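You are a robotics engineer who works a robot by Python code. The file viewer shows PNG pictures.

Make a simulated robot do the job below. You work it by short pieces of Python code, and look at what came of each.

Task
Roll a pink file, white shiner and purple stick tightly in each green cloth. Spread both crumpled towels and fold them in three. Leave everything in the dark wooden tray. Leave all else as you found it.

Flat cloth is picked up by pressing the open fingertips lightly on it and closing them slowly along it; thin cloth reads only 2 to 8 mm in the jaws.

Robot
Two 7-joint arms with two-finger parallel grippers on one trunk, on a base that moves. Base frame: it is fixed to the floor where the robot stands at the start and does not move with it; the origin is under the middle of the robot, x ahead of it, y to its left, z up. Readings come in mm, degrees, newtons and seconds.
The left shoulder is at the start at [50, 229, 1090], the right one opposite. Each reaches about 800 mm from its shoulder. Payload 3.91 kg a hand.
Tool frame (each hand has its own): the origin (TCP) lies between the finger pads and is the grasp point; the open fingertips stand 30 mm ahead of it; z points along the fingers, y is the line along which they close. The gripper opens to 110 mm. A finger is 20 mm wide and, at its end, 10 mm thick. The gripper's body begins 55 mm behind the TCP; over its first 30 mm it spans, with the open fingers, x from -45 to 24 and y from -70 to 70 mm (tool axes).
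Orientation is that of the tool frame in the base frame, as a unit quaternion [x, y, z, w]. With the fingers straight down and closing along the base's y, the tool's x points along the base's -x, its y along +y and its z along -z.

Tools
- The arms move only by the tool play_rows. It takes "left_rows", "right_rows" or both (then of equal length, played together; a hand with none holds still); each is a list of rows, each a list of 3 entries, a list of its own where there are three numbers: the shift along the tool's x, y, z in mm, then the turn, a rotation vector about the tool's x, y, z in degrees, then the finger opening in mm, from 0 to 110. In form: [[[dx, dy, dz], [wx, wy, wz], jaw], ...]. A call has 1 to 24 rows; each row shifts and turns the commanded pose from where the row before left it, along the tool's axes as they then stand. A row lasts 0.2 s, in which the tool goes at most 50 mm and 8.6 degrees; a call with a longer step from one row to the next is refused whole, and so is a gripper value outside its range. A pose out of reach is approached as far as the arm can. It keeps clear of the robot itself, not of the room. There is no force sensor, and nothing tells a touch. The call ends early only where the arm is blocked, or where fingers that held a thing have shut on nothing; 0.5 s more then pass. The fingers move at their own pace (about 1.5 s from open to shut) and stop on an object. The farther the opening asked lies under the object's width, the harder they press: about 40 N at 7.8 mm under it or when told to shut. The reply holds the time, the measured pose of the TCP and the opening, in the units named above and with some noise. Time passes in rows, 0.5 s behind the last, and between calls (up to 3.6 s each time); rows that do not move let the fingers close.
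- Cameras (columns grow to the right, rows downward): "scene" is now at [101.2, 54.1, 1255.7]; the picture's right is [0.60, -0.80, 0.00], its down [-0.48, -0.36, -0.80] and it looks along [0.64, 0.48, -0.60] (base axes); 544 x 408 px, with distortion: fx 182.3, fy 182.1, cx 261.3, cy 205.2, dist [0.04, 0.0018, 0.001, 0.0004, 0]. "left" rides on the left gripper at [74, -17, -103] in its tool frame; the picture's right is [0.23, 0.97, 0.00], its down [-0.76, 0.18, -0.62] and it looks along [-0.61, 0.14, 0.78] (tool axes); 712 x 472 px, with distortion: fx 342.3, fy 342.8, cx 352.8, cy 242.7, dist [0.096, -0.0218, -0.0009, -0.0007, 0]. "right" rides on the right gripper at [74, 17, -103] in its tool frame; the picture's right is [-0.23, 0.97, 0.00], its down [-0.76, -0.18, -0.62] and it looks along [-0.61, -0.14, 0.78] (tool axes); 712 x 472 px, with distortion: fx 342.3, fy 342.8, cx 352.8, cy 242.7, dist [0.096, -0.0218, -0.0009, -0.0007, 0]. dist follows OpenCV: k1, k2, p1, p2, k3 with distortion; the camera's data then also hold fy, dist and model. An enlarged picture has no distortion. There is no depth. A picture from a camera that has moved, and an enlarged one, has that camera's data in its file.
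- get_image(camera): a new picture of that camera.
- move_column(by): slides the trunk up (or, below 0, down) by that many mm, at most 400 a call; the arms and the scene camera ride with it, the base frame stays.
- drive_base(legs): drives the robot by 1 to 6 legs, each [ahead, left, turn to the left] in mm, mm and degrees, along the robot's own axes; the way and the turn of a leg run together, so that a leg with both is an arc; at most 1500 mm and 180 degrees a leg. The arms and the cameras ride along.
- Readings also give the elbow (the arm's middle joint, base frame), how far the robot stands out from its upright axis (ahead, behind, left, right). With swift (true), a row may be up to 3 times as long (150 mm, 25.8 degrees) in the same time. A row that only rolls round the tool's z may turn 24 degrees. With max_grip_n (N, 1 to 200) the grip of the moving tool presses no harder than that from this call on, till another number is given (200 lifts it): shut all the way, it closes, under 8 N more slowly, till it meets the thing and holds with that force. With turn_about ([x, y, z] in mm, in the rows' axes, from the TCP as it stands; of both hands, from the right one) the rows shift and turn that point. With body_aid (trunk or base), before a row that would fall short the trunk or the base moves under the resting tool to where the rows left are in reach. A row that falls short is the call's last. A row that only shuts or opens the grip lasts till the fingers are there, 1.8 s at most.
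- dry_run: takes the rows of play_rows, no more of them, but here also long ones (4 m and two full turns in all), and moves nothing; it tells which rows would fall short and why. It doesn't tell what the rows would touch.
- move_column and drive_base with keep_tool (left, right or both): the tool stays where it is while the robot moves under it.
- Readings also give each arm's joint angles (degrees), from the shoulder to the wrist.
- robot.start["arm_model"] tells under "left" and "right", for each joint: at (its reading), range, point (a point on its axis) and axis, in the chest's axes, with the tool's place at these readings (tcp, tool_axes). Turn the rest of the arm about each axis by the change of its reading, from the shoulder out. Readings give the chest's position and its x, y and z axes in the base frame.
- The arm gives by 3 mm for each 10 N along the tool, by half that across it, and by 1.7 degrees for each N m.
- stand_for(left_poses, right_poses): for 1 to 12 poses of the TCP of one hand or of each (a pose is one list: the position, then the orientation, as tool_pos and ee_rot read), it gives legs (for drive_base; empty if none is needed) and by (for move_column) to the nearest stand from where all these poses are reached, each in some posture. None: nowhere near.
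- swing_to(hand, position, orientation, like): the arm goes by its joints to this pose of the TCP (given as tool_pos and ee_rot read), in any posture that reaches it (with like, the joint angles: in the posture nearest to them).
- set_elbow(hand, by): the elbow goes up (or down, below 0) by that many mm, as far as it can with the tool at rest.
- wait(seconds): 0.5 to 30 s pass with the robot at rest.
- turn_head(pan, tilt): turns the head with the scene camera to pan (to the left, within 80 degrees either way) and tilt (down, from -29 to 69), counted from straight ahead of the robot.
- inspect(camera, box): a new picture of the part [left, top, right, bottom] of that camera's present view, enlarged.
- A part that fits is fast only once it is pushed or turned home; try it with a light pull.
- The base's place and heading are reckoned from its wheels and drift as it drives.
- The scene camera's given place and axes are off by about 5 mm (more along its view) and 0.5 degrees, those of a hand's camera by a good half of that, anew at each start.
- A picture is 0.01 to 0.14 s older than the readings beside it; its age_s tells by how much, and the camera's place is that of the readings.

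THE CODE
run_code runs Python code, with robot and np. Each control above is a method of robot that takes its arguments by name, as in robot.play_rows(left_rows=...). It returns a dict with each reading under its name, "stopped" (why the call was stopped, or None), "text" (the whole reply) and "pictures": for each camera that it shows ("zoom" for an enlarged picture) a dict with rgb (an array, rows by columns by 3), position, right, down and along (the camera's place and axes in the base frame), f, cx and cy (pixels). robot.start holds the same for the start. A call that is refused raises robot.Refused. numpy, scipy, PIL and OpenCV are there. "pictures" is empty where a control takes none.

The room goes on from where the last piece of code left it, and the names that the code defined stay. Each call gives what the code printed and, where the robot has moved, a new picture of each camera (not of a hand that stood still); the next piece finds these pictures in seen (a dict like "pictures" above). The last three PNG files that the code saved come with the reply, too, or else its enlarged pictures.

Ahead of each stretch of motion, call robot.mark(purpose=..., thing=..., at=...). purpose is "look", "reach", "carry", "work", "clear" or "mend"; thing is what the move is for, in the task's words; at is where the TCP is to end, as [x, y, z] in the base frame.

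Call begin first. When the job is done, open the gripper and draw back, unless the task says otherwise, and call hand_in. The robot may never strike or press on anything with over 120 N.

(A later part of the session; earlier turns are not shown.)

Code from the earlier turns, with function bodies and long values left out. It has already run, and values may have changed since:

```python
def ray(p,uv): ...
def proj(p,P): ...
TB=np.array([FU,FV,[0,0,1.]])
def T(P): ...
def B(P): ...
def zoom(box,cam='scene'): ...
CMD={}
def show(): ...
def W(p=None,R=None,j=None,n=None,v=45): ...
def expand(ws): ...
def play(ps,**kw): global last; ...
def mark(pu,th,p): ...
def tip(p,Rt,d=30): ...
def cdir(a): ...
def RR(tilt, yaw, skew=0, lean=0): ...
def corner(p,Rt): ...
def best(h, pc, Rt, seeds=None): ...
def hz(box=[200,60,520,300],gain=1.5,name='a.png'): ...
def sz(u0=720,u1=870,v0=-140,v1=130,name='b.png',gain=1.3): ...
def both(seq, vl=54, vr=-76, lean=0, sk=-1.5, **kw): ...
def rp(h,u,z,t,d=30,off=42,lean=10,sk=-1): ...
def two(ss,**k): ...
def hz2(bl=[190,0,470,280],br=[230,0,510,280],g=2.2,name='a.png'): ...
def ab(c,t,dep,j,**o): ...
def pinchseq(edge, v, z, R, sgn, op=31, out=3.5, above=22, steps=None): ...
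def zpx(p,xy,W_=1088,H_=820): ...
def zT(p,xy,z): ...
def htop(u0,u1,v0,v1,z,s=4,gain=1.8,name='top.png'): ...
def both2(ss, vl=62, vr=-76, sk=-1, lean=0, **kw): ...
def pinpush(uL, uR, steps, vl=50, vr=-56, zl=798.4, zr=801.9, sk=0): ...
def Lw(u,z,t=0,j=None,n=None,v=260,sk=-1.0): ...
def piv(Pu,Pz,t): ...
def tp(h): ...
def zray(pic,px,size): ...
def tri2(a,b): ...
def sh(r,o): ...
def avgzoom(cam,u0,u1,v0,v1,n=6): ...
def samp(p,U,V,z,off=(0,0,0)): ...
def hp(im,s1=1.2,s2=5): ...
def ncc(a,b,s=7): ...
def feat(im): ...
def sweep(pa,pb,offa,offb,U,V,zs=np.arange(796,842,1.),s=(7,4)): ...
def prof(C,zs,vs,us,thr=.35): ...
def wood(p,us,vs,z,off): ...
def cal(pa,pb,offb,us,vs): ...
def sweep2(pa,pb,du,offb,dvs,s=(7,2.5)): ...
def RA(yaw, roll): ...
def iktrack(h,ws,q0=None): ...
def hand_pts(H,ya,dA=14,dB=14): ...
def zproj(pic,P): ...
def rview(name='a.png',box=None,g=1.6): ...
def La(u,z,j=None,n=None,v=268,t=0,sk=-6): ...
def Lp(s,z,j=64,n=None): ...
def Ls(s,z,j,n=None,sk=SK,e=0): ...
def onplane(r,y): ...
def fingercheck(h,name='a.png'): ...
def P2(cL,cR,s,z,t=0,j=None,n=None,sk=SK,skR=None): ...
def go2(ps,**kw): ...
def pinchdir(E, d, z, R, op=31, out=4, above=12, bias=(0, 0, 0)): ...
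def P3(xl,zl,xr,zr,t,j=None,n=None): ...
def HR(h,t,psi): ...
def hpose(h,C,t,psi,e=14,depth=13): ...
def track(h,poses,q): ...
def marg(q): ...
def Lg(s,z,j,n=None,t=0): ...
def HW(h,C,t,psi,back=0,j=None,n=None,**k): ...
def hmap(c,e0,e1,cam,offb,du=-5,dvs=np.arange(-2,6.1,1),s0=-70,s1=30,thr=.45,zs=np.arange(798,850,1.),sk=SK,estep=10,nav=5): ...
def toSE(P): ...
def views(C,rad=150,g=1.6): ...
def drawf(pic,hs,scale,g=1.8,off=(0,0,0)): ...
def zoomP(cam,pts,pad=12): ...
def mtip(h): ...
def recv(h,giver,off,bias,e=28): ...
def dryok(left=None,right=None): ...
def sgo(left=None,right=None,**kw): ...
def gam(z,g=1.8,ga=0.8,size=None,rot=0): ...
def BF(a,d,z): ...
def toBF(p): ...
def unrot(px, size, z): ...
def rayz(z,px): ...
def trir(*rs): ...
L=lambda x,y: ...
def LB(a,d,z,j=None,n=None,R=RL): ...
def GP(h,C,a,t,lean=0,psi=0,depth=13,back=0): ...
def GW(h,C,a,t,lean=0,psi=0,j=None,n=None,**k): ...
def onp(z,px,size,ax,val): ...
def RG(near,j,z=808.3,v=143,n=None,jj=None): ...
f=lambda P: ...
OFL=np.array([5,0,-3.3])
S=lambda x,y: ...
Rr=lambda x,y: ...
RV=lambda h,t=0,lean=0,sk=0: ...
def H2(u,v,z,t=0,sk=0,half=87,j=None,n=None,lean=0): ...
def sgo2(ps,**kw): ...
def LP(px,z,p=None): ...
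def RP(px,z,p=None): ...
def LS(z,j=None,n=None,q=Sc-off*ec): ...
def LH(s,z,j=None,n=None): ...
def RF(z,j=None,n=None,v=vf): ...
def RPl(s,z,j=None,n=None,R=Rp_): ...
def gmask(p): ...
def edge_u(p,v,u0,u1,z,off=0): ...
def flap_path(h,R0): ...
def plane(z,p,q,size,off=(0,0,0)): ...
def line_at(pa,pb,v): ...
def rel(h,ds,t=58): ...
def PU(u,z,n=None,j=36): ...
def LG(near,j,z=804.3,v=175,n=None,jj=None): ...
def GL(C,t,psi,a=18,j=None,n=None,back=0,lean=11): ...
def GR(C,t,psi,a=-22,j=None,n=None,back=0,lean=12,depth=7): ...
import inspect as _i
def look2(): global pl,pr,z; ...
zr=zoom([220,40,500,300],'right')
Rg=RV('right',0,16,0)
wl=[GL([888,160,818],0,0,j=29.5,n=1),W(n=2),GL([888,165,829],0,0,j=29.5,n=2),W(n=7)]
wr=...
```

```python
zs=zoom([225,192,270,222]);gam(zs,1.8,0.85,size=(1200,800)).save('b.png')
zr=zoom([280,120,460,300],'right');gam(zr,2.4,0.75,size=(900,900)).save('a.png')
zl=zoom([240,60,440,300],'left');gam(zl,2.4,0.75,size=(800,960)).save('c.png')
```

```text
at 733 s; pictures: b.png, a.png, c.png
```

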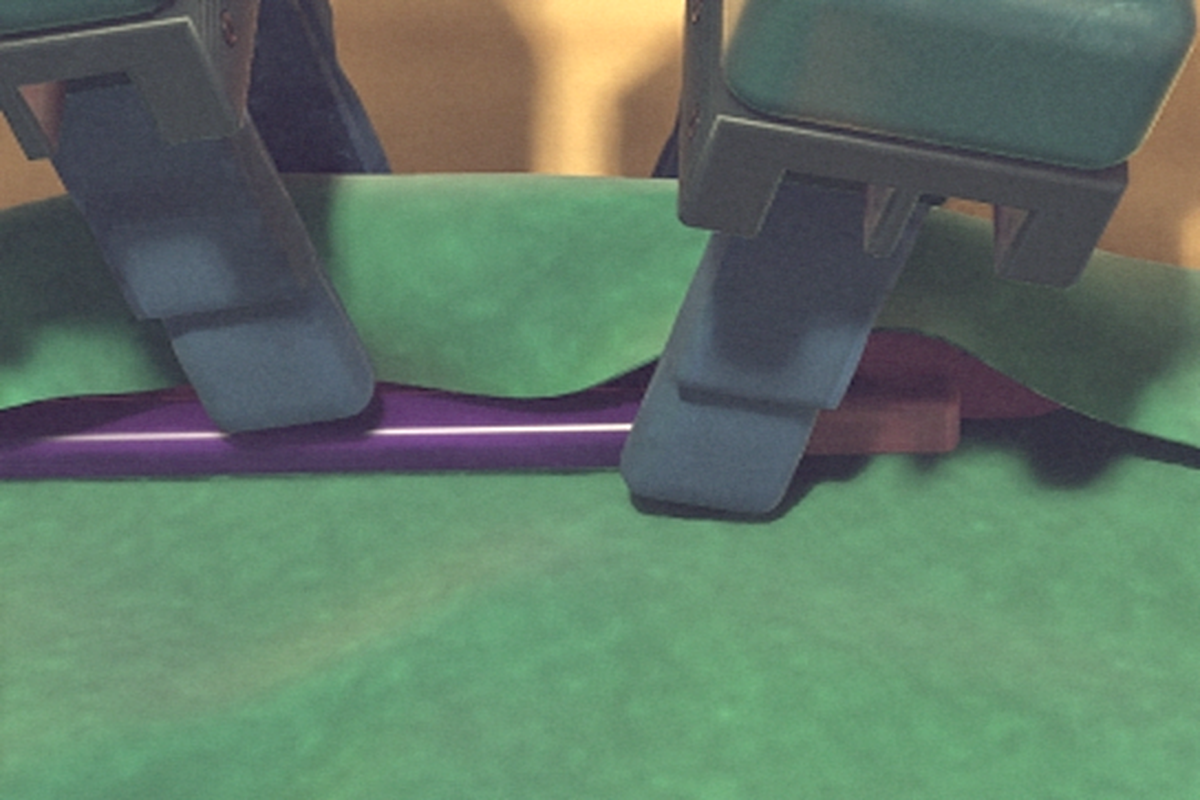

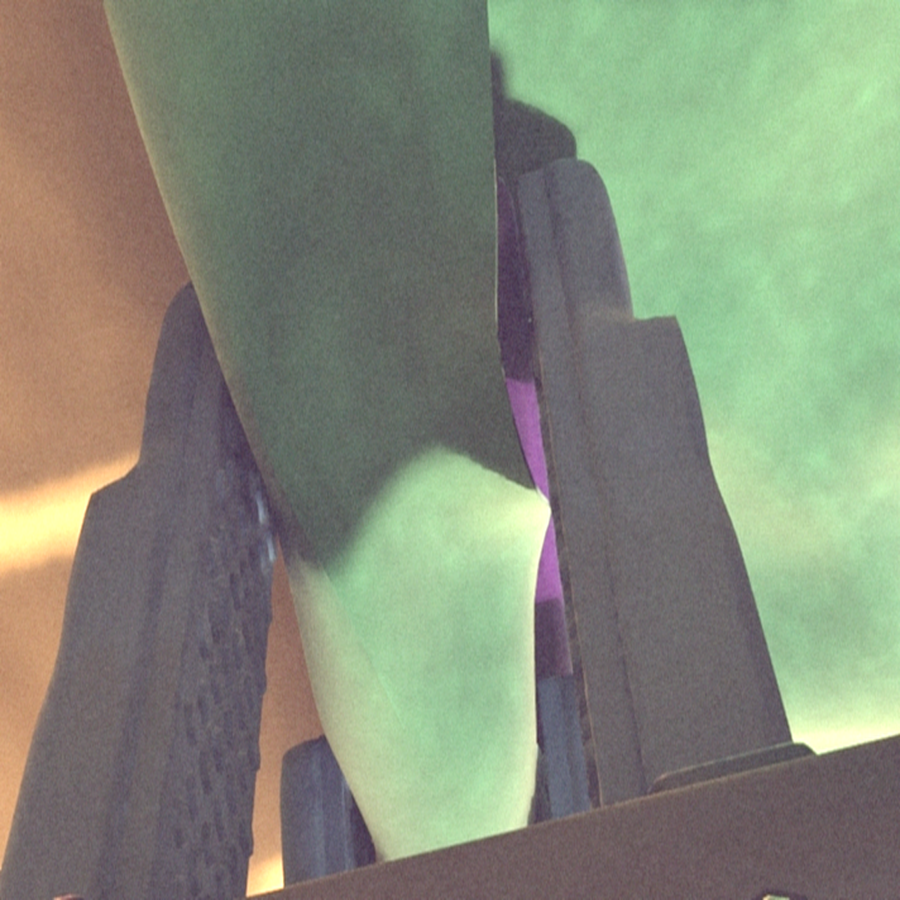

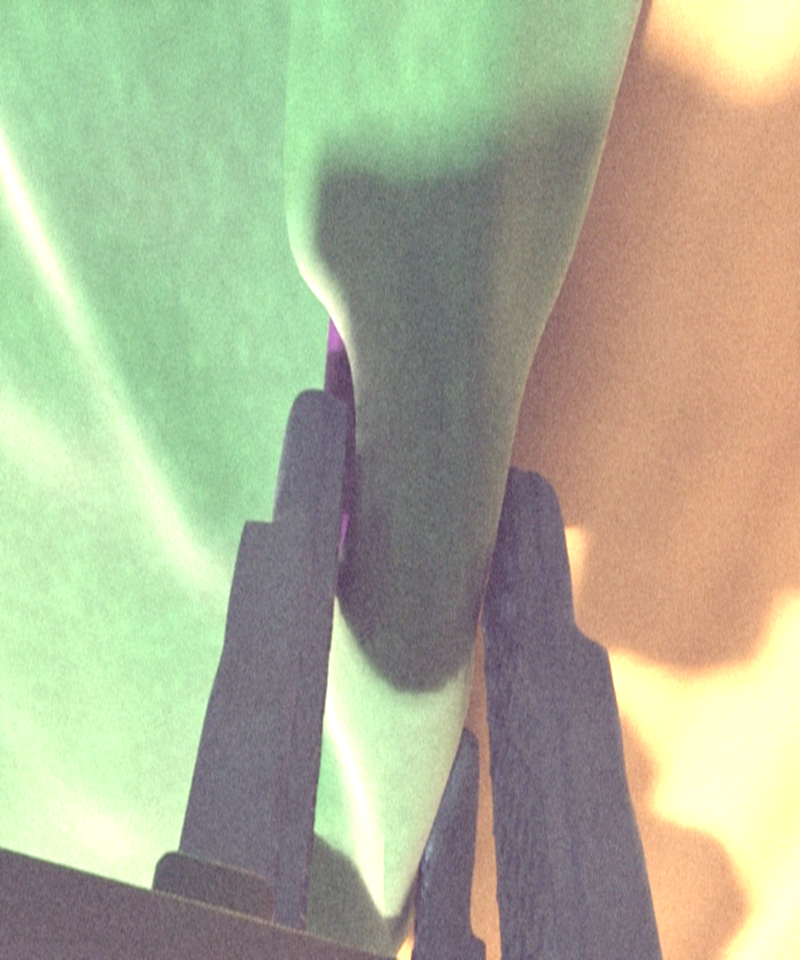

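```python
def G1(C,t,psi,j=None,n=None,back=0): return GW('right',C,-32.6,t,16,psi,j=j,n=n,depth=9.5,back=back)
print(G1([880,165,816.2],0,0)['p'],CMD['right'][0])
CH=np.array([760,125,990.])
def G2(C,t,psi,j=None,n=None,back=0,a=13): return GW('left',C,a,t,11,psi,j=j,n=n,depth=8,back=back)
Rl=RV('left',0,11,0)
wl=[W(tip([889,190,850],Rl),Rl,36,n=2),G2([930,230,930],-20,12,j=50,n=3,back=30),G2([900,200,985],-45,25,j=55,n=4,back=40),G2([820,165,1000],-65,35,j=55,n=4,back=70),G2(CH+OFL,-75,40,j=55,n=4,back=110),W(n=3)]
wr=[W(n=3),G1([872,165,835],15,0,n=2),G1([850,168,885],40,5,n=4),G1([810,165,945],70,15,n=4),G1([775,145,995],95,32,n=4),G1(CH,105,40,n=3)]
print(dryok(wl+[G2(CH+OFL,-75,40,j=55,n=4,back=0)],wr+[W(n=4)]))
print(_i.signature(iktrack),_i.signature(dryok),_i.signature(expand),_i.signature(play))
```

```text
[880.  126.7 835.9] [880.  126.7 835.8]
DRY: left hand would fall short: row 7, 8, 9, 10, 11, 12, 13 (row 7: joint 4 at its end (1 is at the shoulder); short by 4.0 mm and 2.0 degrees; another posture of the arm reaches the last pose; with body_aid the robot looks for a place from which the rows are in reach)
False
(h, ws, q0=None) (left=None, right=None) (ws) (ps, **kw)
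at 733 s; pictures: scene
```

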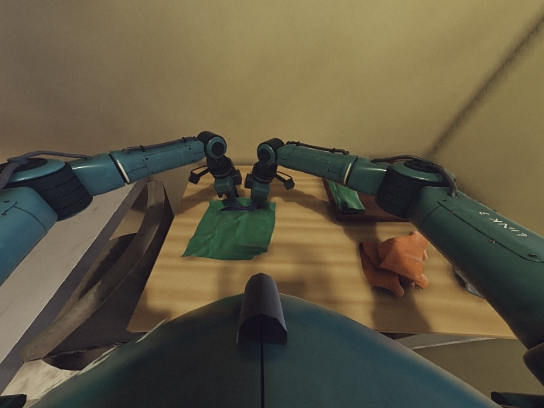

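```python
wl=[W(tip([889,190,850],Rl),Rl,36,n=2),G2([885,265,895],-12,12,j=50,n=3,back=30),G2([850,290,985],-35,30,j=55,n=4,back=40),G2([800,230,1025],-55,40,j=55,n=4,back=70),G2(CH+OFL+[0,15,10],-70,40,j=55,n=4,back=110),G2(CH+OFL,-75,40,j=55,n=3,back=105)]
print(dryok(wl+[G2(CH+OFL,-75,40,j=55,n=4,back=0)],wr+[W(n=4)]))
for w in wl: print((w['p']+30*w['R'][:,2]).round(), (w['p']-190*w['R'][:,2]).round(), np.linalg.norm(w['p']-190*w['R'][:,2]-[391,333,1140]).round())
try:
    print(iktrack('left',wl+[G2(CH+OFL,-75,40,j=55,n=4,back=0)]))
    print(iktrack('right',[w for w in wr if w['p'] is not None]))
except Exception as e: print(e)
```

```text
True
[889. 190. 850.] [ 889.  232. 1066.] 514.0
[886. 283. 916.] [ 921.  333. 1127.] 530.0
[ 856.  316. 1011.] [ 942.  414. 1188.] 559.0
[ 822.  281. 1060.] [ 931.  427. 1184.] 550.0
[ 816.  225. 1031.] [ 945.  388. 1105.] 558.0
[ 815.  208. 1011.] [ 948.  374. 1067.] 563.0
left [889. 196. 879.] [ 81.  26. -88.  75.  90. -78. -42.] (np.float64(0.000257299869903426),)
left [891. 290. 945.] [ 85.  34. -83.  68. 101. -92. -42.] (np.float64(0.0012971153428718797),)
left [ 868.  329. 1035.] [  90.   36.  -78.   56.  120. -110.  -27.] (np.float64(0.0011558736269120112),)
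left [ 837.  301. 1077.] [  87.   40.  -74.   61.  138. -110.   -7.] (np.float64(0.0014629464176493428),)
left [ 834.  248. 1041.] [  79.   34.  -73.   57.  147. -106.   -5.] (np.float64(0.0003967135425348811),)
left [ 833.  231. 1019.] [  75.   31.  -73.   55.  149. -105.   -7.] (np.float64(0.000348815399792105),)
left [770. 152. 992.] [ 69.  33. -74.  77. 147. -86.  -2.] (np.float64(0.0016152074164970031),)
[ 69.2  33.3 -73.9  77.5 147.5 -86.4  -1.7]
right [867. 127. 854.] [ 78.  15. -92.  82.  71. -62. -23.] (np.float64(0.004866500263769861),)
right [841. 129. 900.] [ 79.  22. -95. 105.  39. -62.  -5.] (np.float64(0.0028832724450529685),)
right [802. 123. 952.] [ 73.  31. -98. 123.  -3. -61.   2.] (np.float64(0.002956795591484728),)
right [779. 102. 993.] [ 62.  44. -93. 125. -48. -36.  17.] (np.float64(0.008098648254448991),)
right [770.  83. 985.] [ 57.  48. -93. 118. -90. -32.  52.] (np.float64(0.01123268895451124),)
[ 57.4  47.9 -93.2 118.3 -89.7 -32.3  52.3]
at 733 s; pictures: scene
```

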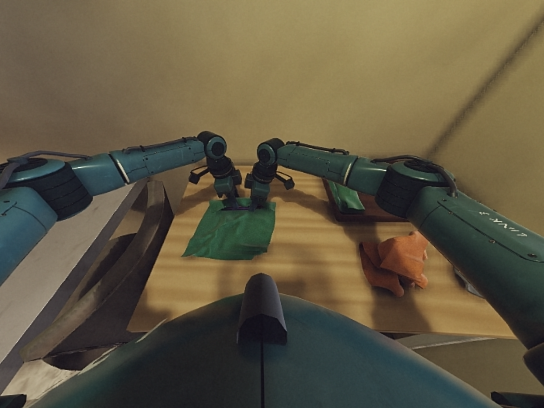

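```python
mark('work','green cloth',[841,129,900])
r=sgo(left=wl[:3],right=wr[:3])
show();z=views([830,165,870],rad=170)
```

```text
left [ 868.4  328.9 1033.6] ypr [-53.3   8.9 -35.8] gap 55.1 err [ 0.6 -0.1 -1.3] q [  90.   36.  -79.   56.  120. -110.  -27.] elb [ 657.  497. 1140.]
right [840.2 128.1 901.3] ypr [105.6  12.2 -41.4] gap 34.1 err [-0.5 -0.7  1.2] q [ 81.  22. -98. 106.  39. -61.  -3.] elb [ 678. -228. 1088.]
t 735.1 stopped None chest [ 341.4  104.1 1136.7]
at 735 s; pictures: scene, right, left, b.png, a.png
```

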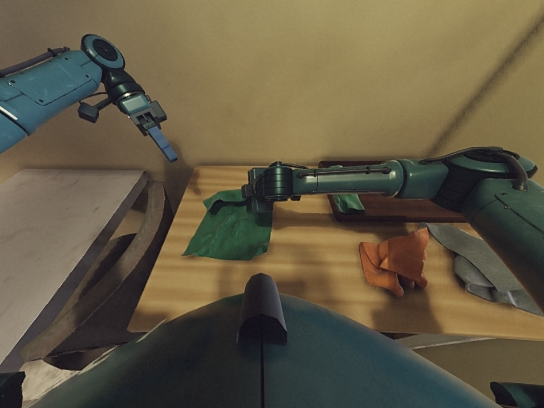

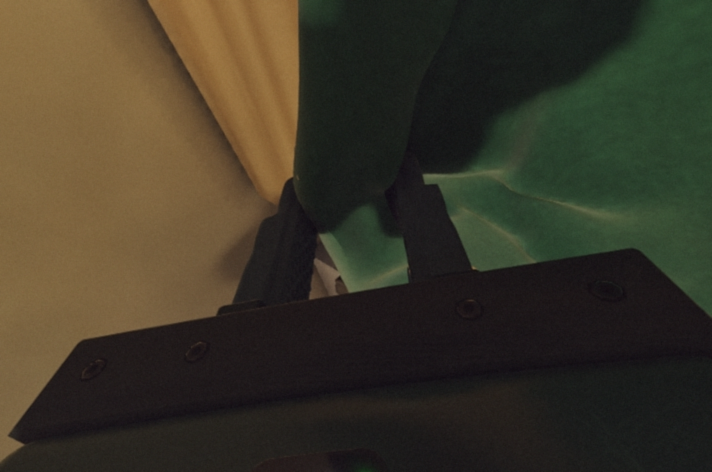

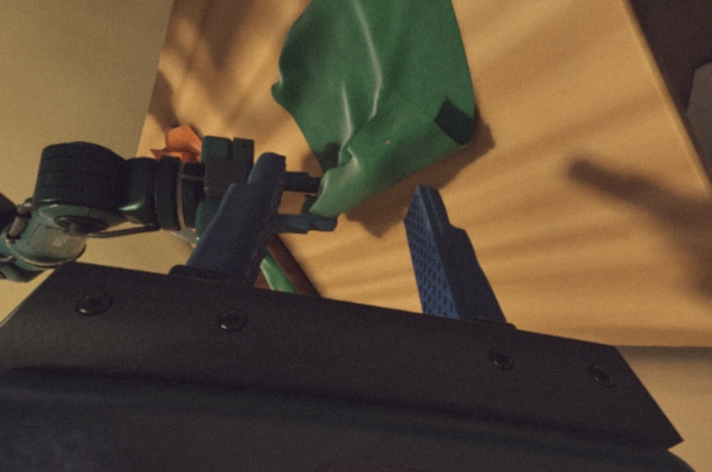

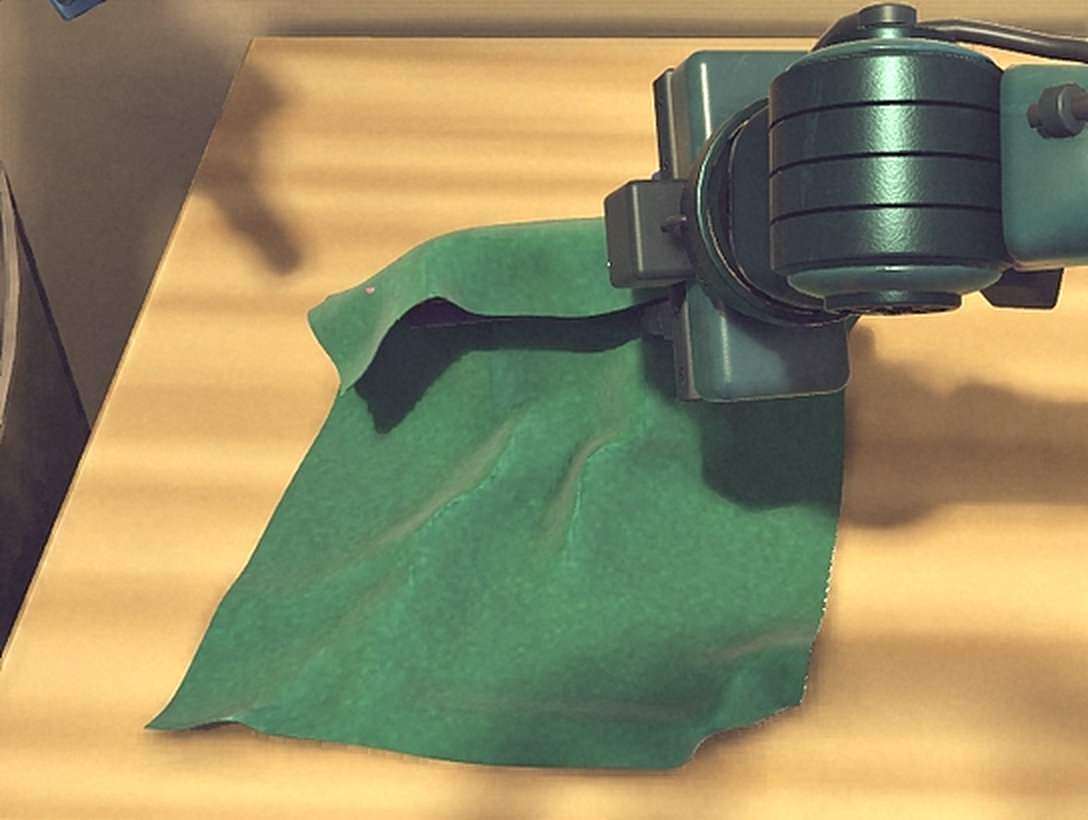

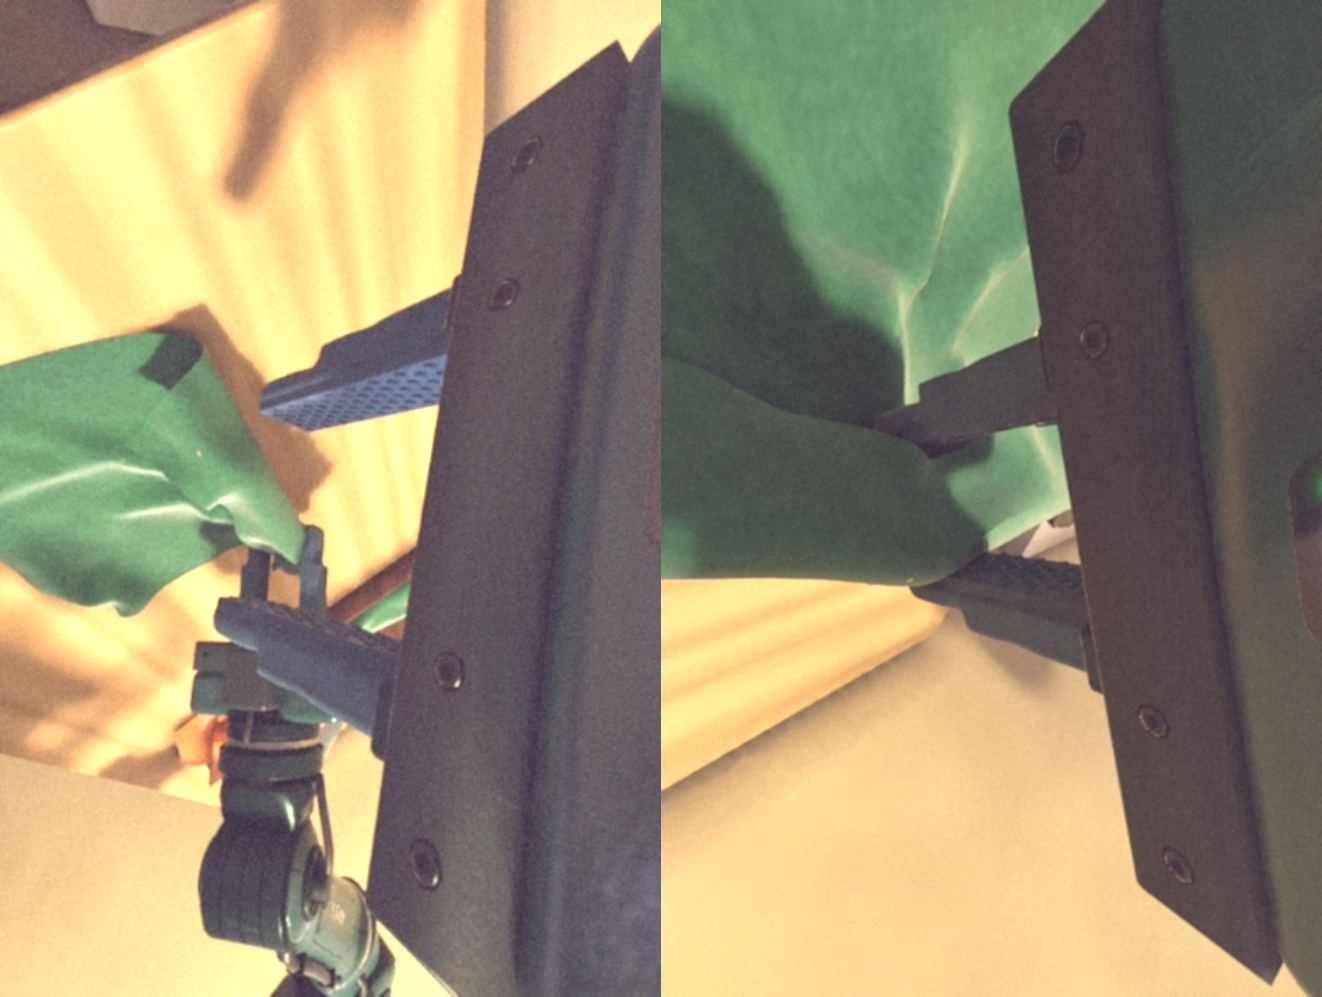

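```python
pl=robot.get_image(camera='left')['pictures']['left']
zl=zoom([290,60,500,240],'left');gam(zl,2.0,0.8,size=(1050,900)).save('a.png')
o1,d1=zray(z,(370,290),(1088,820));o1=o1+[5,-2,0]
o2=T(pl['position'])+[2,0,0];d2=TB@ray(pl,(387.5,142))[0]
d2/=np.linalg.norm(d2)
P,res=trir((o1,d1),(o2,d2));print(P,res)
Rc=RR(40,90,5,0);print('in core axes (x along -axis, y, z down)',Rc.T@(P-OFL-[850,168,885]),Rc.round(2))
zs=zoom([195,180,265,225]);gam(zs,1.8,0.85,size=(1260,810)).save('b.png')
```

```text
[846.9 249.6 885.6] [0.5, 0.5]
in core axes (x along -axis, y, z down) [-82.   -1.8  -3.6] [[ 0.1 -0.8  0.6]
 [-1.  -0.1  0.1]
 [-0.  -0.6 -0.8]]
at 735 s; pictures: a.png, b.png
```

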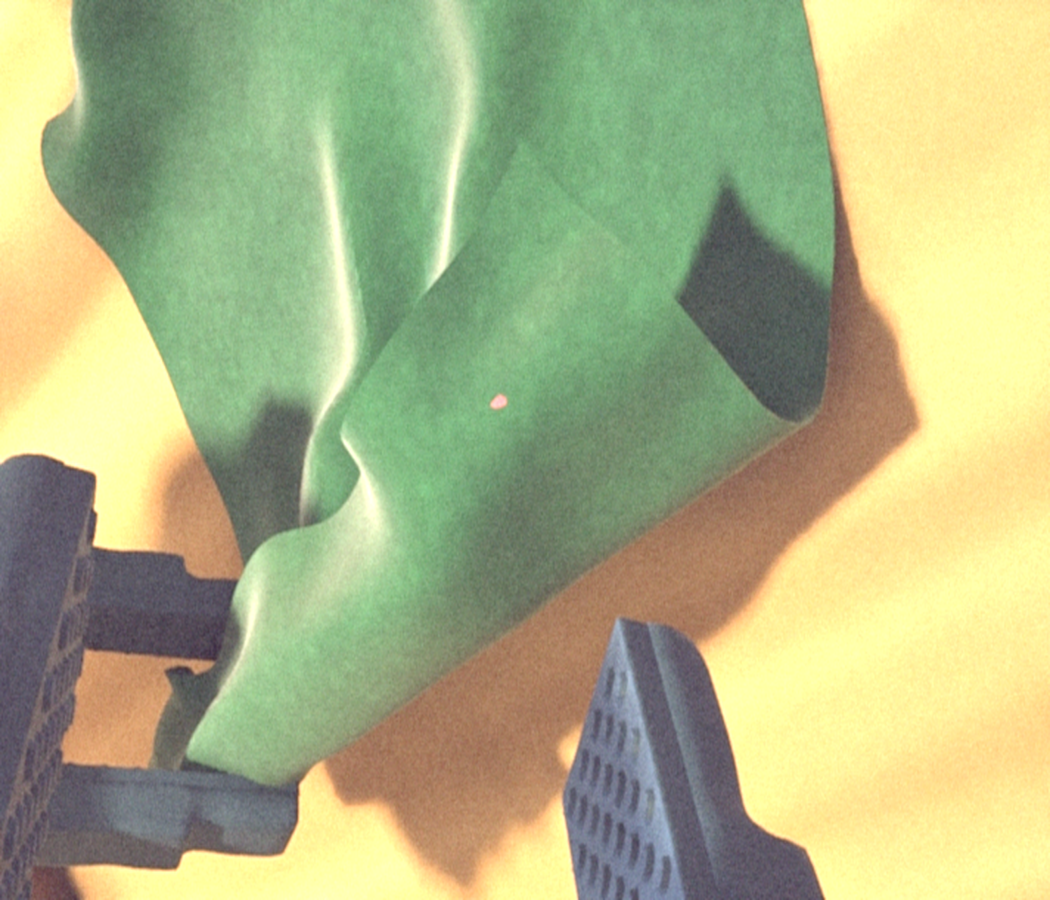

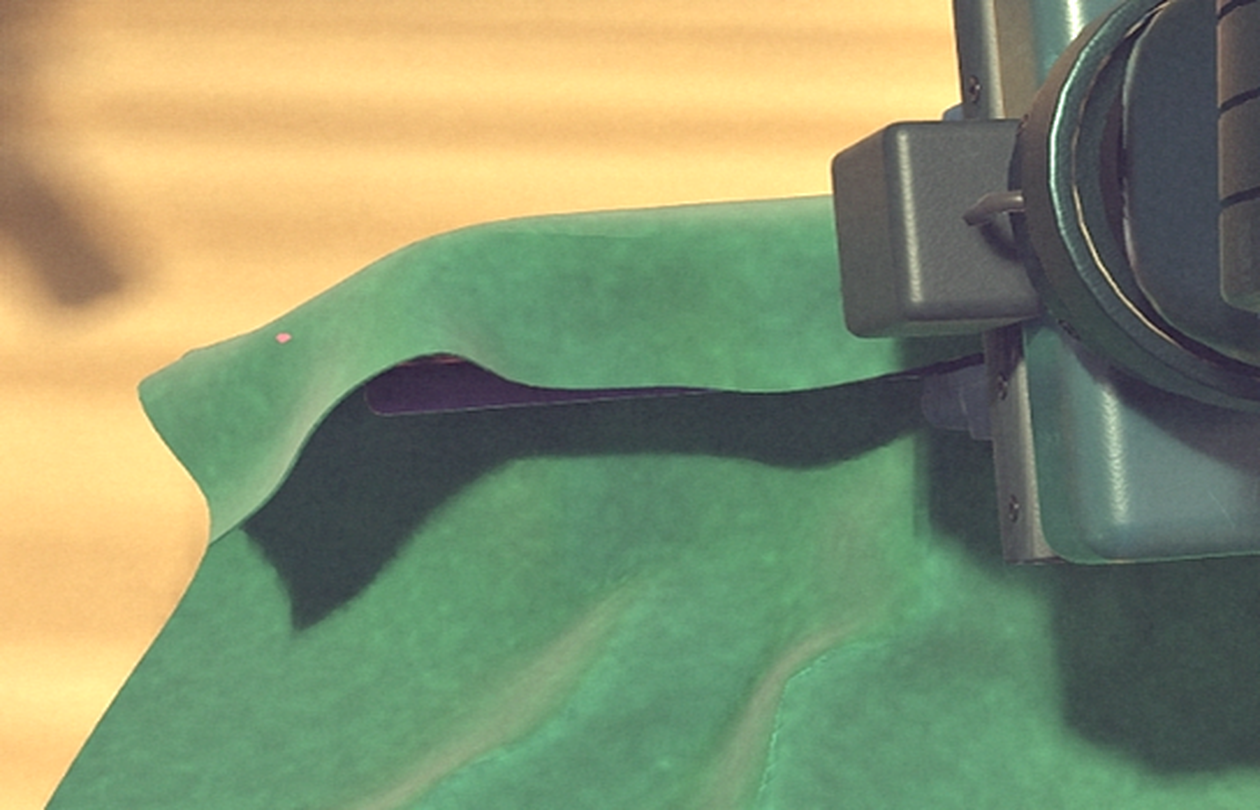

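```python
mark('work','green cloth',[770,83,985])
r=sgo(left=wl[3:],right=wr[3:])
show();z=views([760,125,960],rad=170)
```

```text
left [ 833.5  230.9 1018. ] ypr [-39.6   2.9 -75. ] gap 55.1 err [ 0.2 -0.  -1. ] q [  75.   31.  -73.   55.  149. -106.   -7.] elb [ 664.  473. 1071.]
right [769.8  81.6 984.9] ypr [ 145.4   -4.2 -104.5] gap 34.1 err [-0.2 -1.9  0. ] q [ 57.  48. -93. 118. -90. -32.  53.] elb [ 571. -346. 1014.]
t 738.3 stopped None chest [ 341.2  104.1 1135.5]
at 739 s; pictures: scene, right, left, b.png, a.png
```

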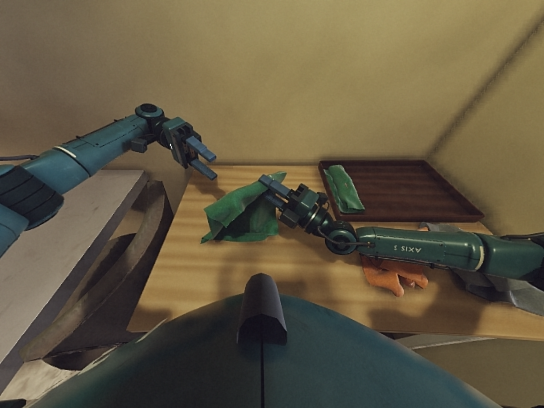

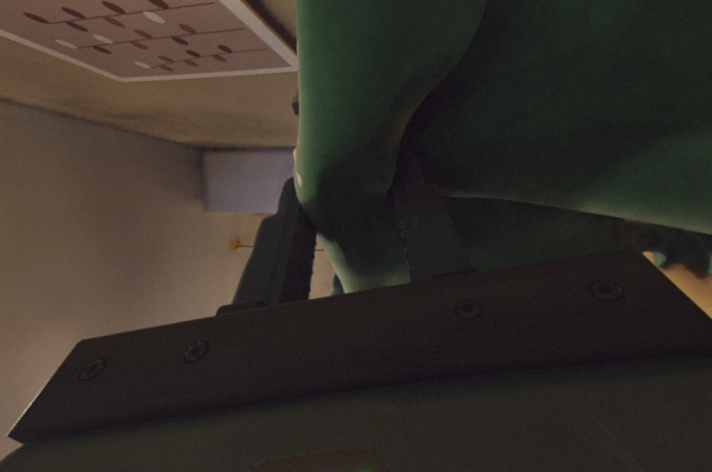

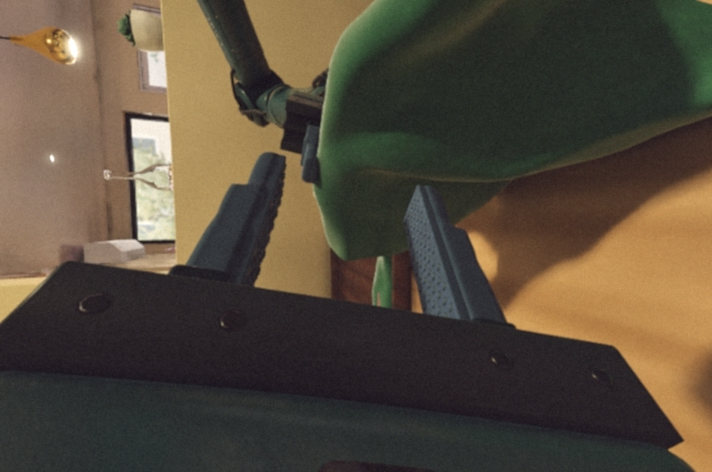

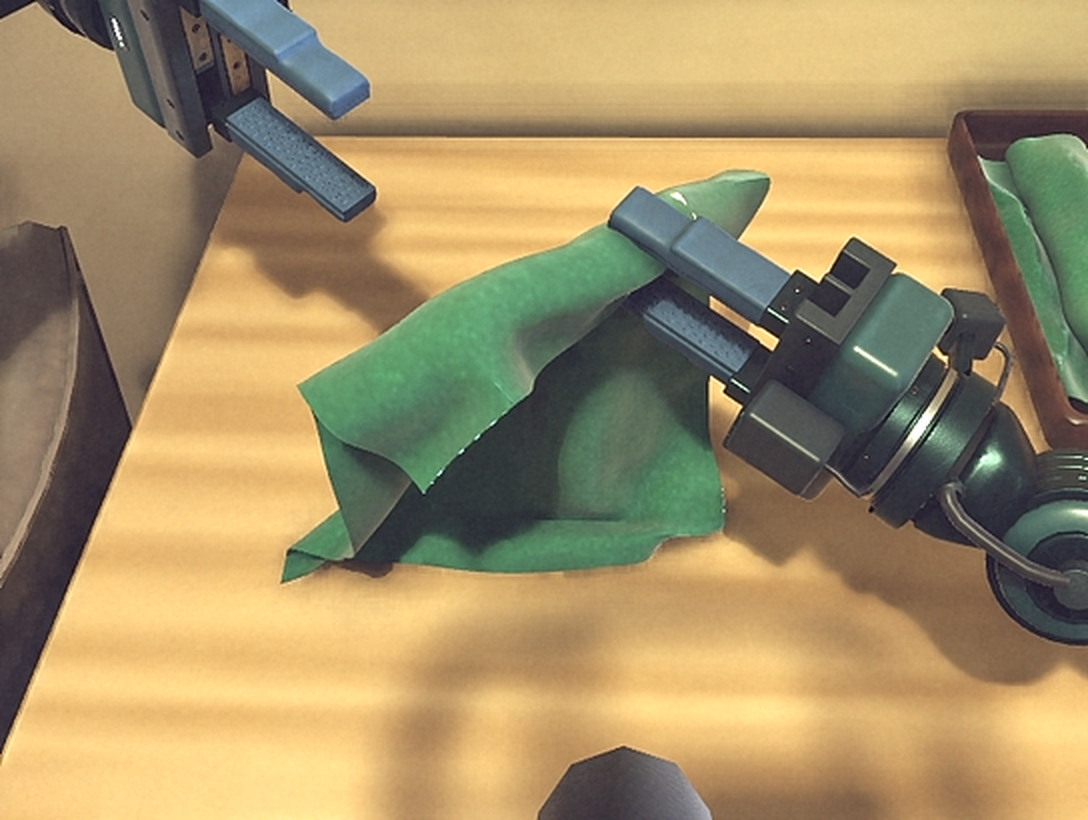

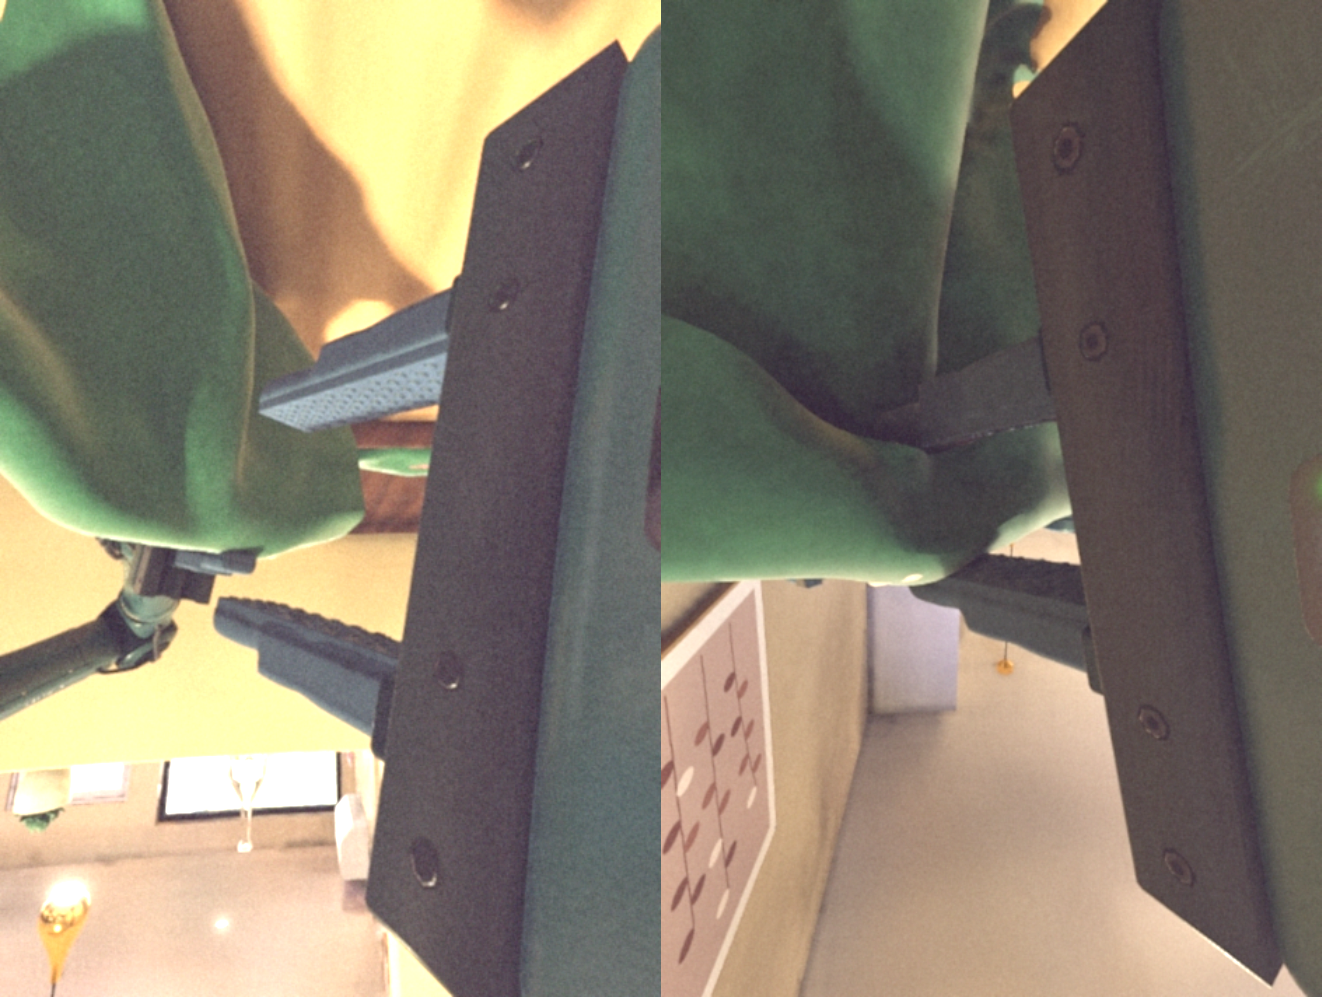

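```python
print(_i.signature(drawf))
zl=zoom([250,80,390,240],'left');gam(zl,2.0,0.8,size=(840,960)).save('a.png')
zs=zoom([190,135,310,225])
im=drawf(zs,['left','right'],2)
print(type(im))
try: im.save('b.png')
except Exception as e: print(e)
im=drawf(zl,['right'],2,off=OFL)
try: im.save('c.png')
except Exception as e: print(e)
```

```text
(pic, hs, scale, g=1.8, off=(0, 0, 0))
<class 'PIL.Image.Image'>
at 739 s; pictures: a.png, b.png, c.png
```

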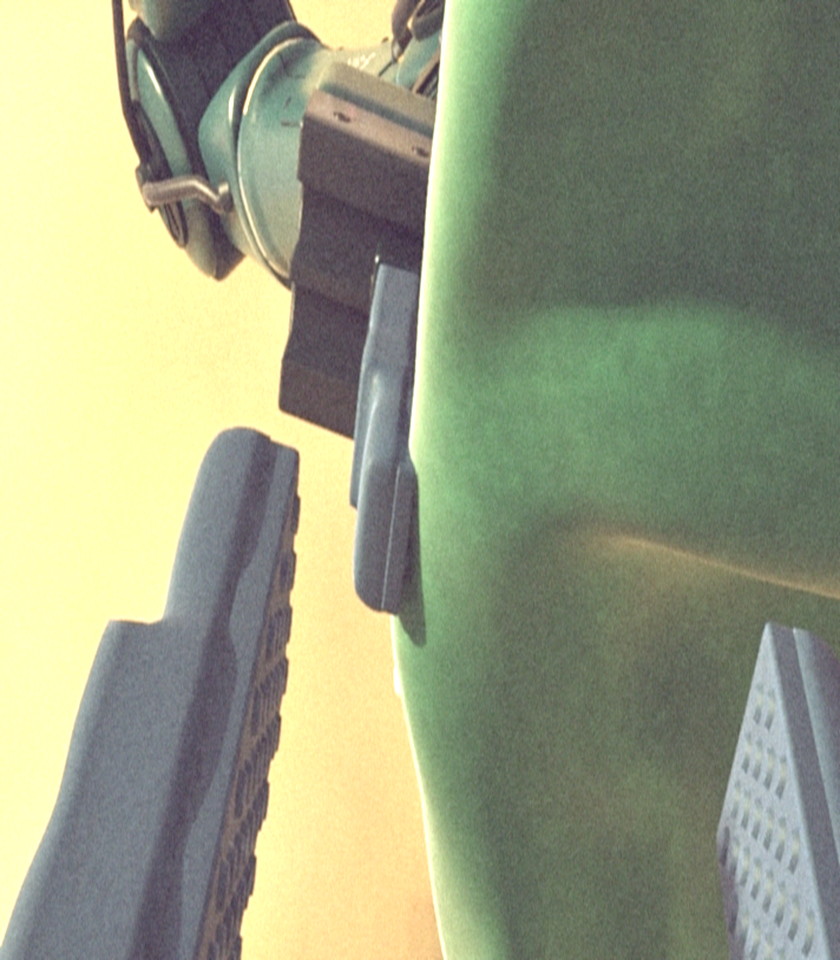

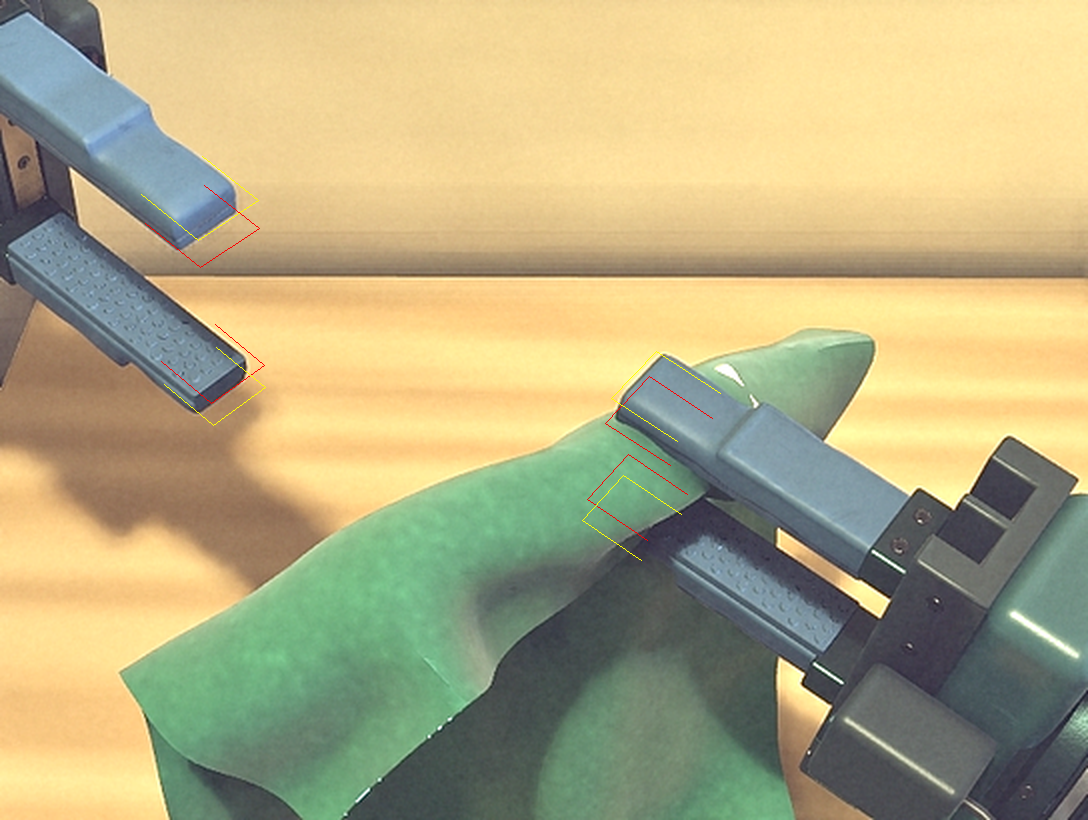

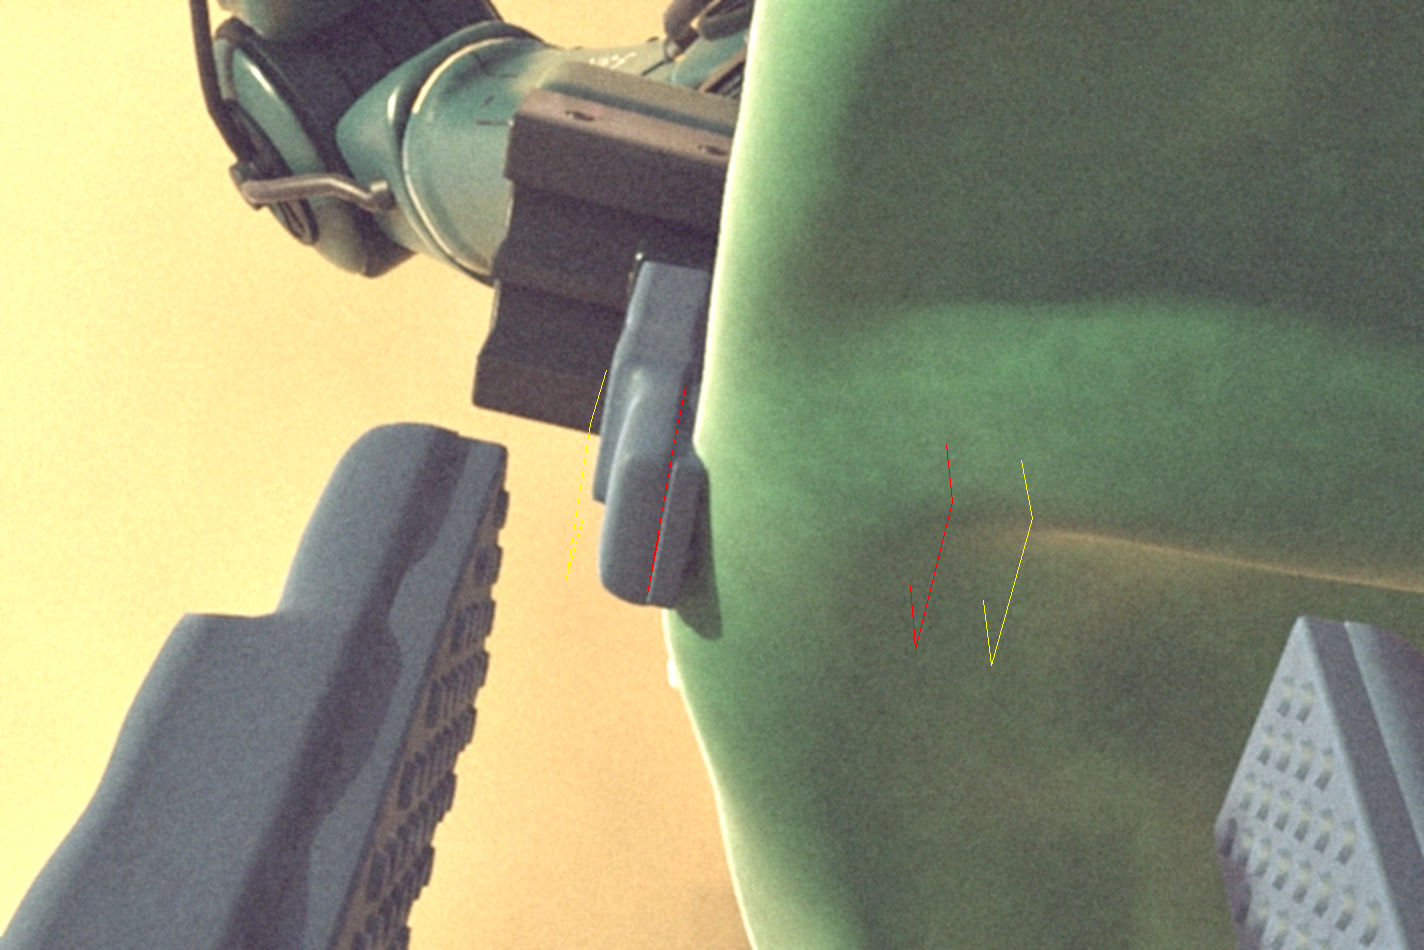

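```python
CL=CH+[5,-8,-7.5]
mark('reach','green cloth',G2(CL,-75,40)['p'])
r=sgo(left=[G2(CL,-75,40,j=53,n=3,back=55),G2(CL,-75,40,j=52,n=2,back=27)])
def hcheck(h,box=(230,60,480,280)):
    zl=zoom(box,h);o='right' if h=='left' else 'left'
    im=drawf(zl,[h],1.5);im.save('a.png')
    ps=robot.get_image(camera='scene')['pictures']['scene'];c=proj(ps,[B(mtip(h))])[0]
    zs=zoom([c[0]-56,c[1]-36,c[0]+56,c[1]+48]);gam(zs,1.7,0.85,size=(1088,816)).save('b.png');return zl,zs
zl,zs=hcheck('left');show()
```

```text
left [786.8 164.6 993.5] ypr [-39.4   2.7 -75.2] gap 52.3 err [ 0.6  0.6 -1.4] q [ 67.  31. -68.  72. 144. -92.  -1.] elb [ 651.  475. 1036.]
right [769.8  81.7 985.3] ypr [ 145.4   -4.2 -104.5] gap 34.1 err [-0.2 -1.7  0.4] q [ 57.  48. -93. 118. -90. -32.  53.] elb [ 571. -345. 1015.]
t 740.2 stopped None chest [ 341.4  104.2 1136.2]
at 740 s; pictures: scene, left, a.png, b.png
```

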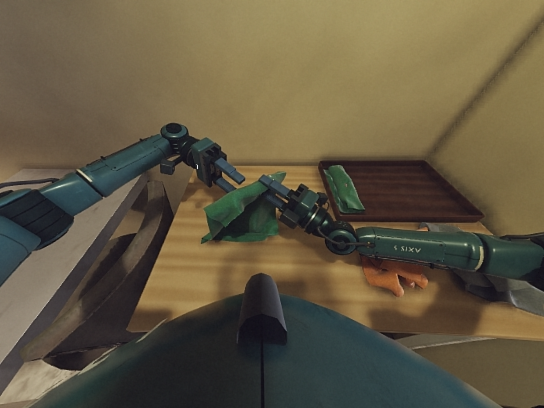

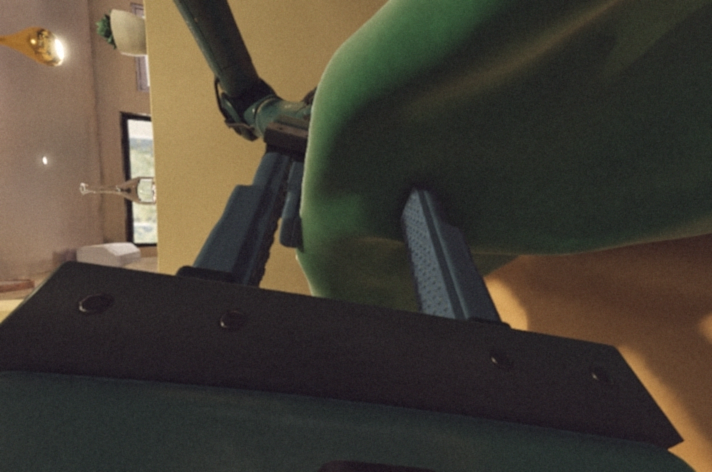

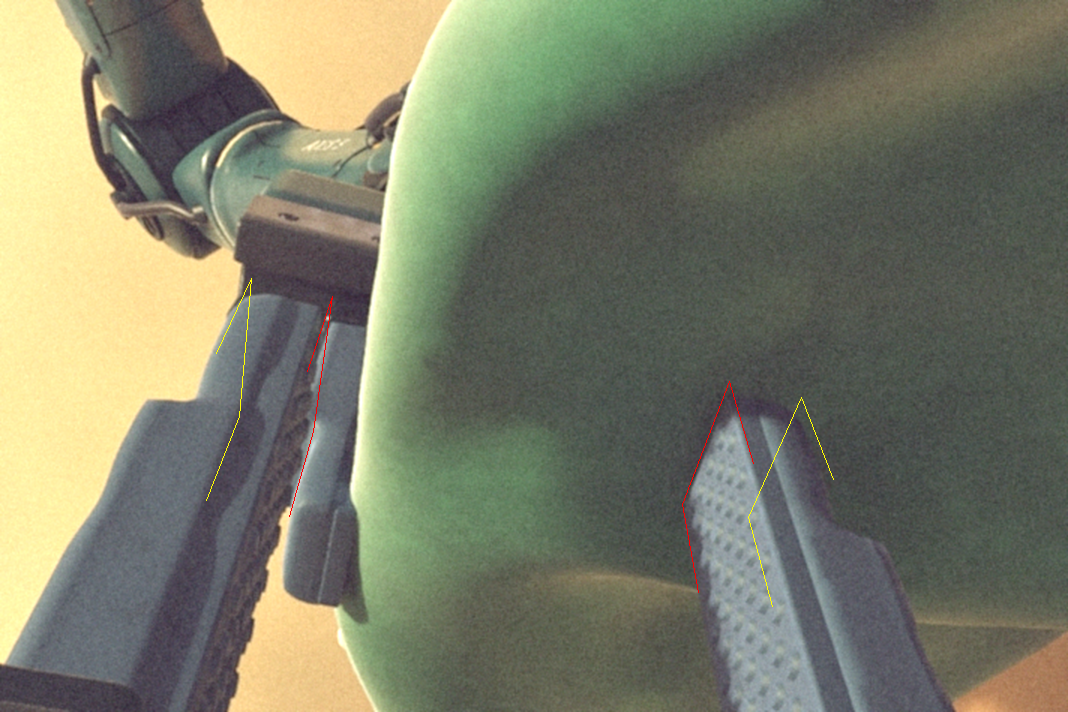

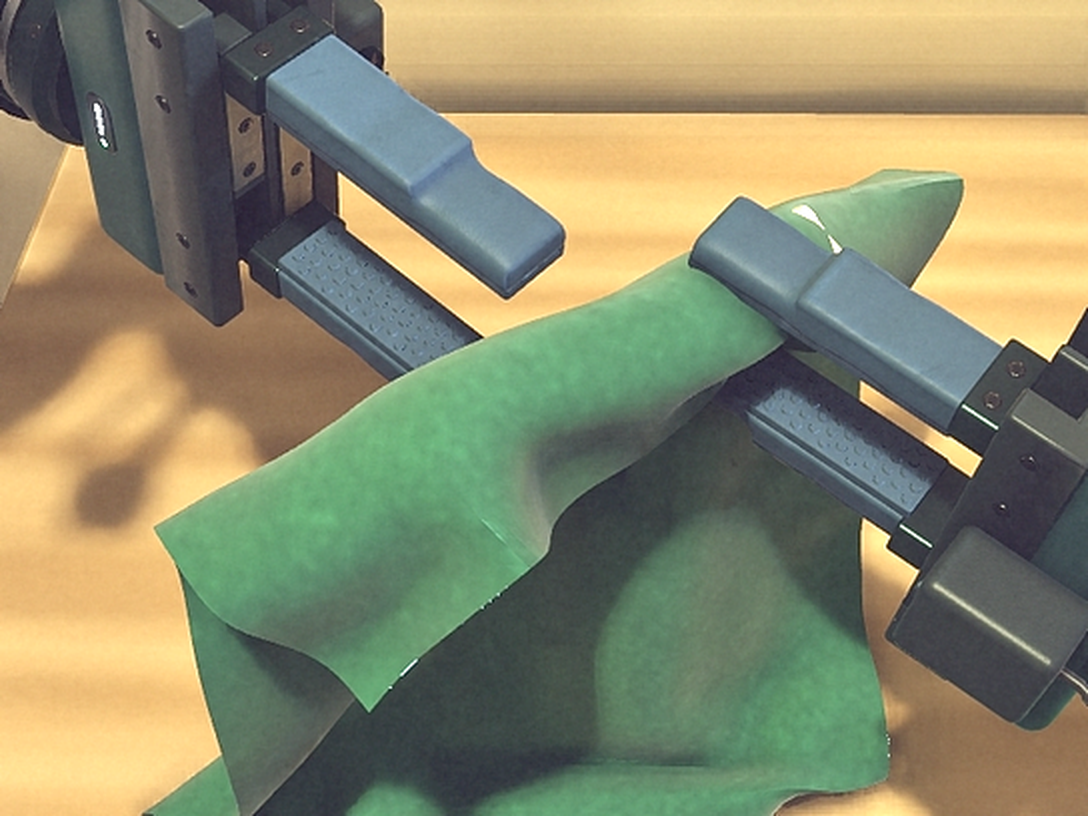

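```python
CL=CL+[0,0,2.8]
mark('work','green cloth',G2(CL,-75,40)['p'])
r=sgo(left=[G2(CL,-75,40,j=50,n=2,back=12),G2(CL,-75,40,j=47,n=2,back=0),W(j=20,n=1),W(n=2)],max_grip_n=6)
zl,zs=hcheck('left');show()
pr=robot.get_image(camera='right')['pictures']['right'];gam(pr,2.6,0.7,size=(1068,708)).save('c.png')
```

```text
left [771.1 144.2 988.9] ypr [-39.4   2.8 -75. ] gap 33.8 err [ 1.1  0.6 -2. ] q [ 66.  31. -68.  77. 143. -88.   1.] elb [ 649.  473. 1029.]
right [769.6  81.6 986.1] ypr [ 145.4   -3.9 -104.8] gap 33.8 err [-0.4 -1.8  1.2] q [ 57.  48. -93. 118. -90. -32.  53.] elb [ 571. -346. 1015.]
t 743.4 stopped None chest [ 341.5  104.2 1136.2]
at 745 s; pictures: scene, left, a.png, b.png, c.png
```

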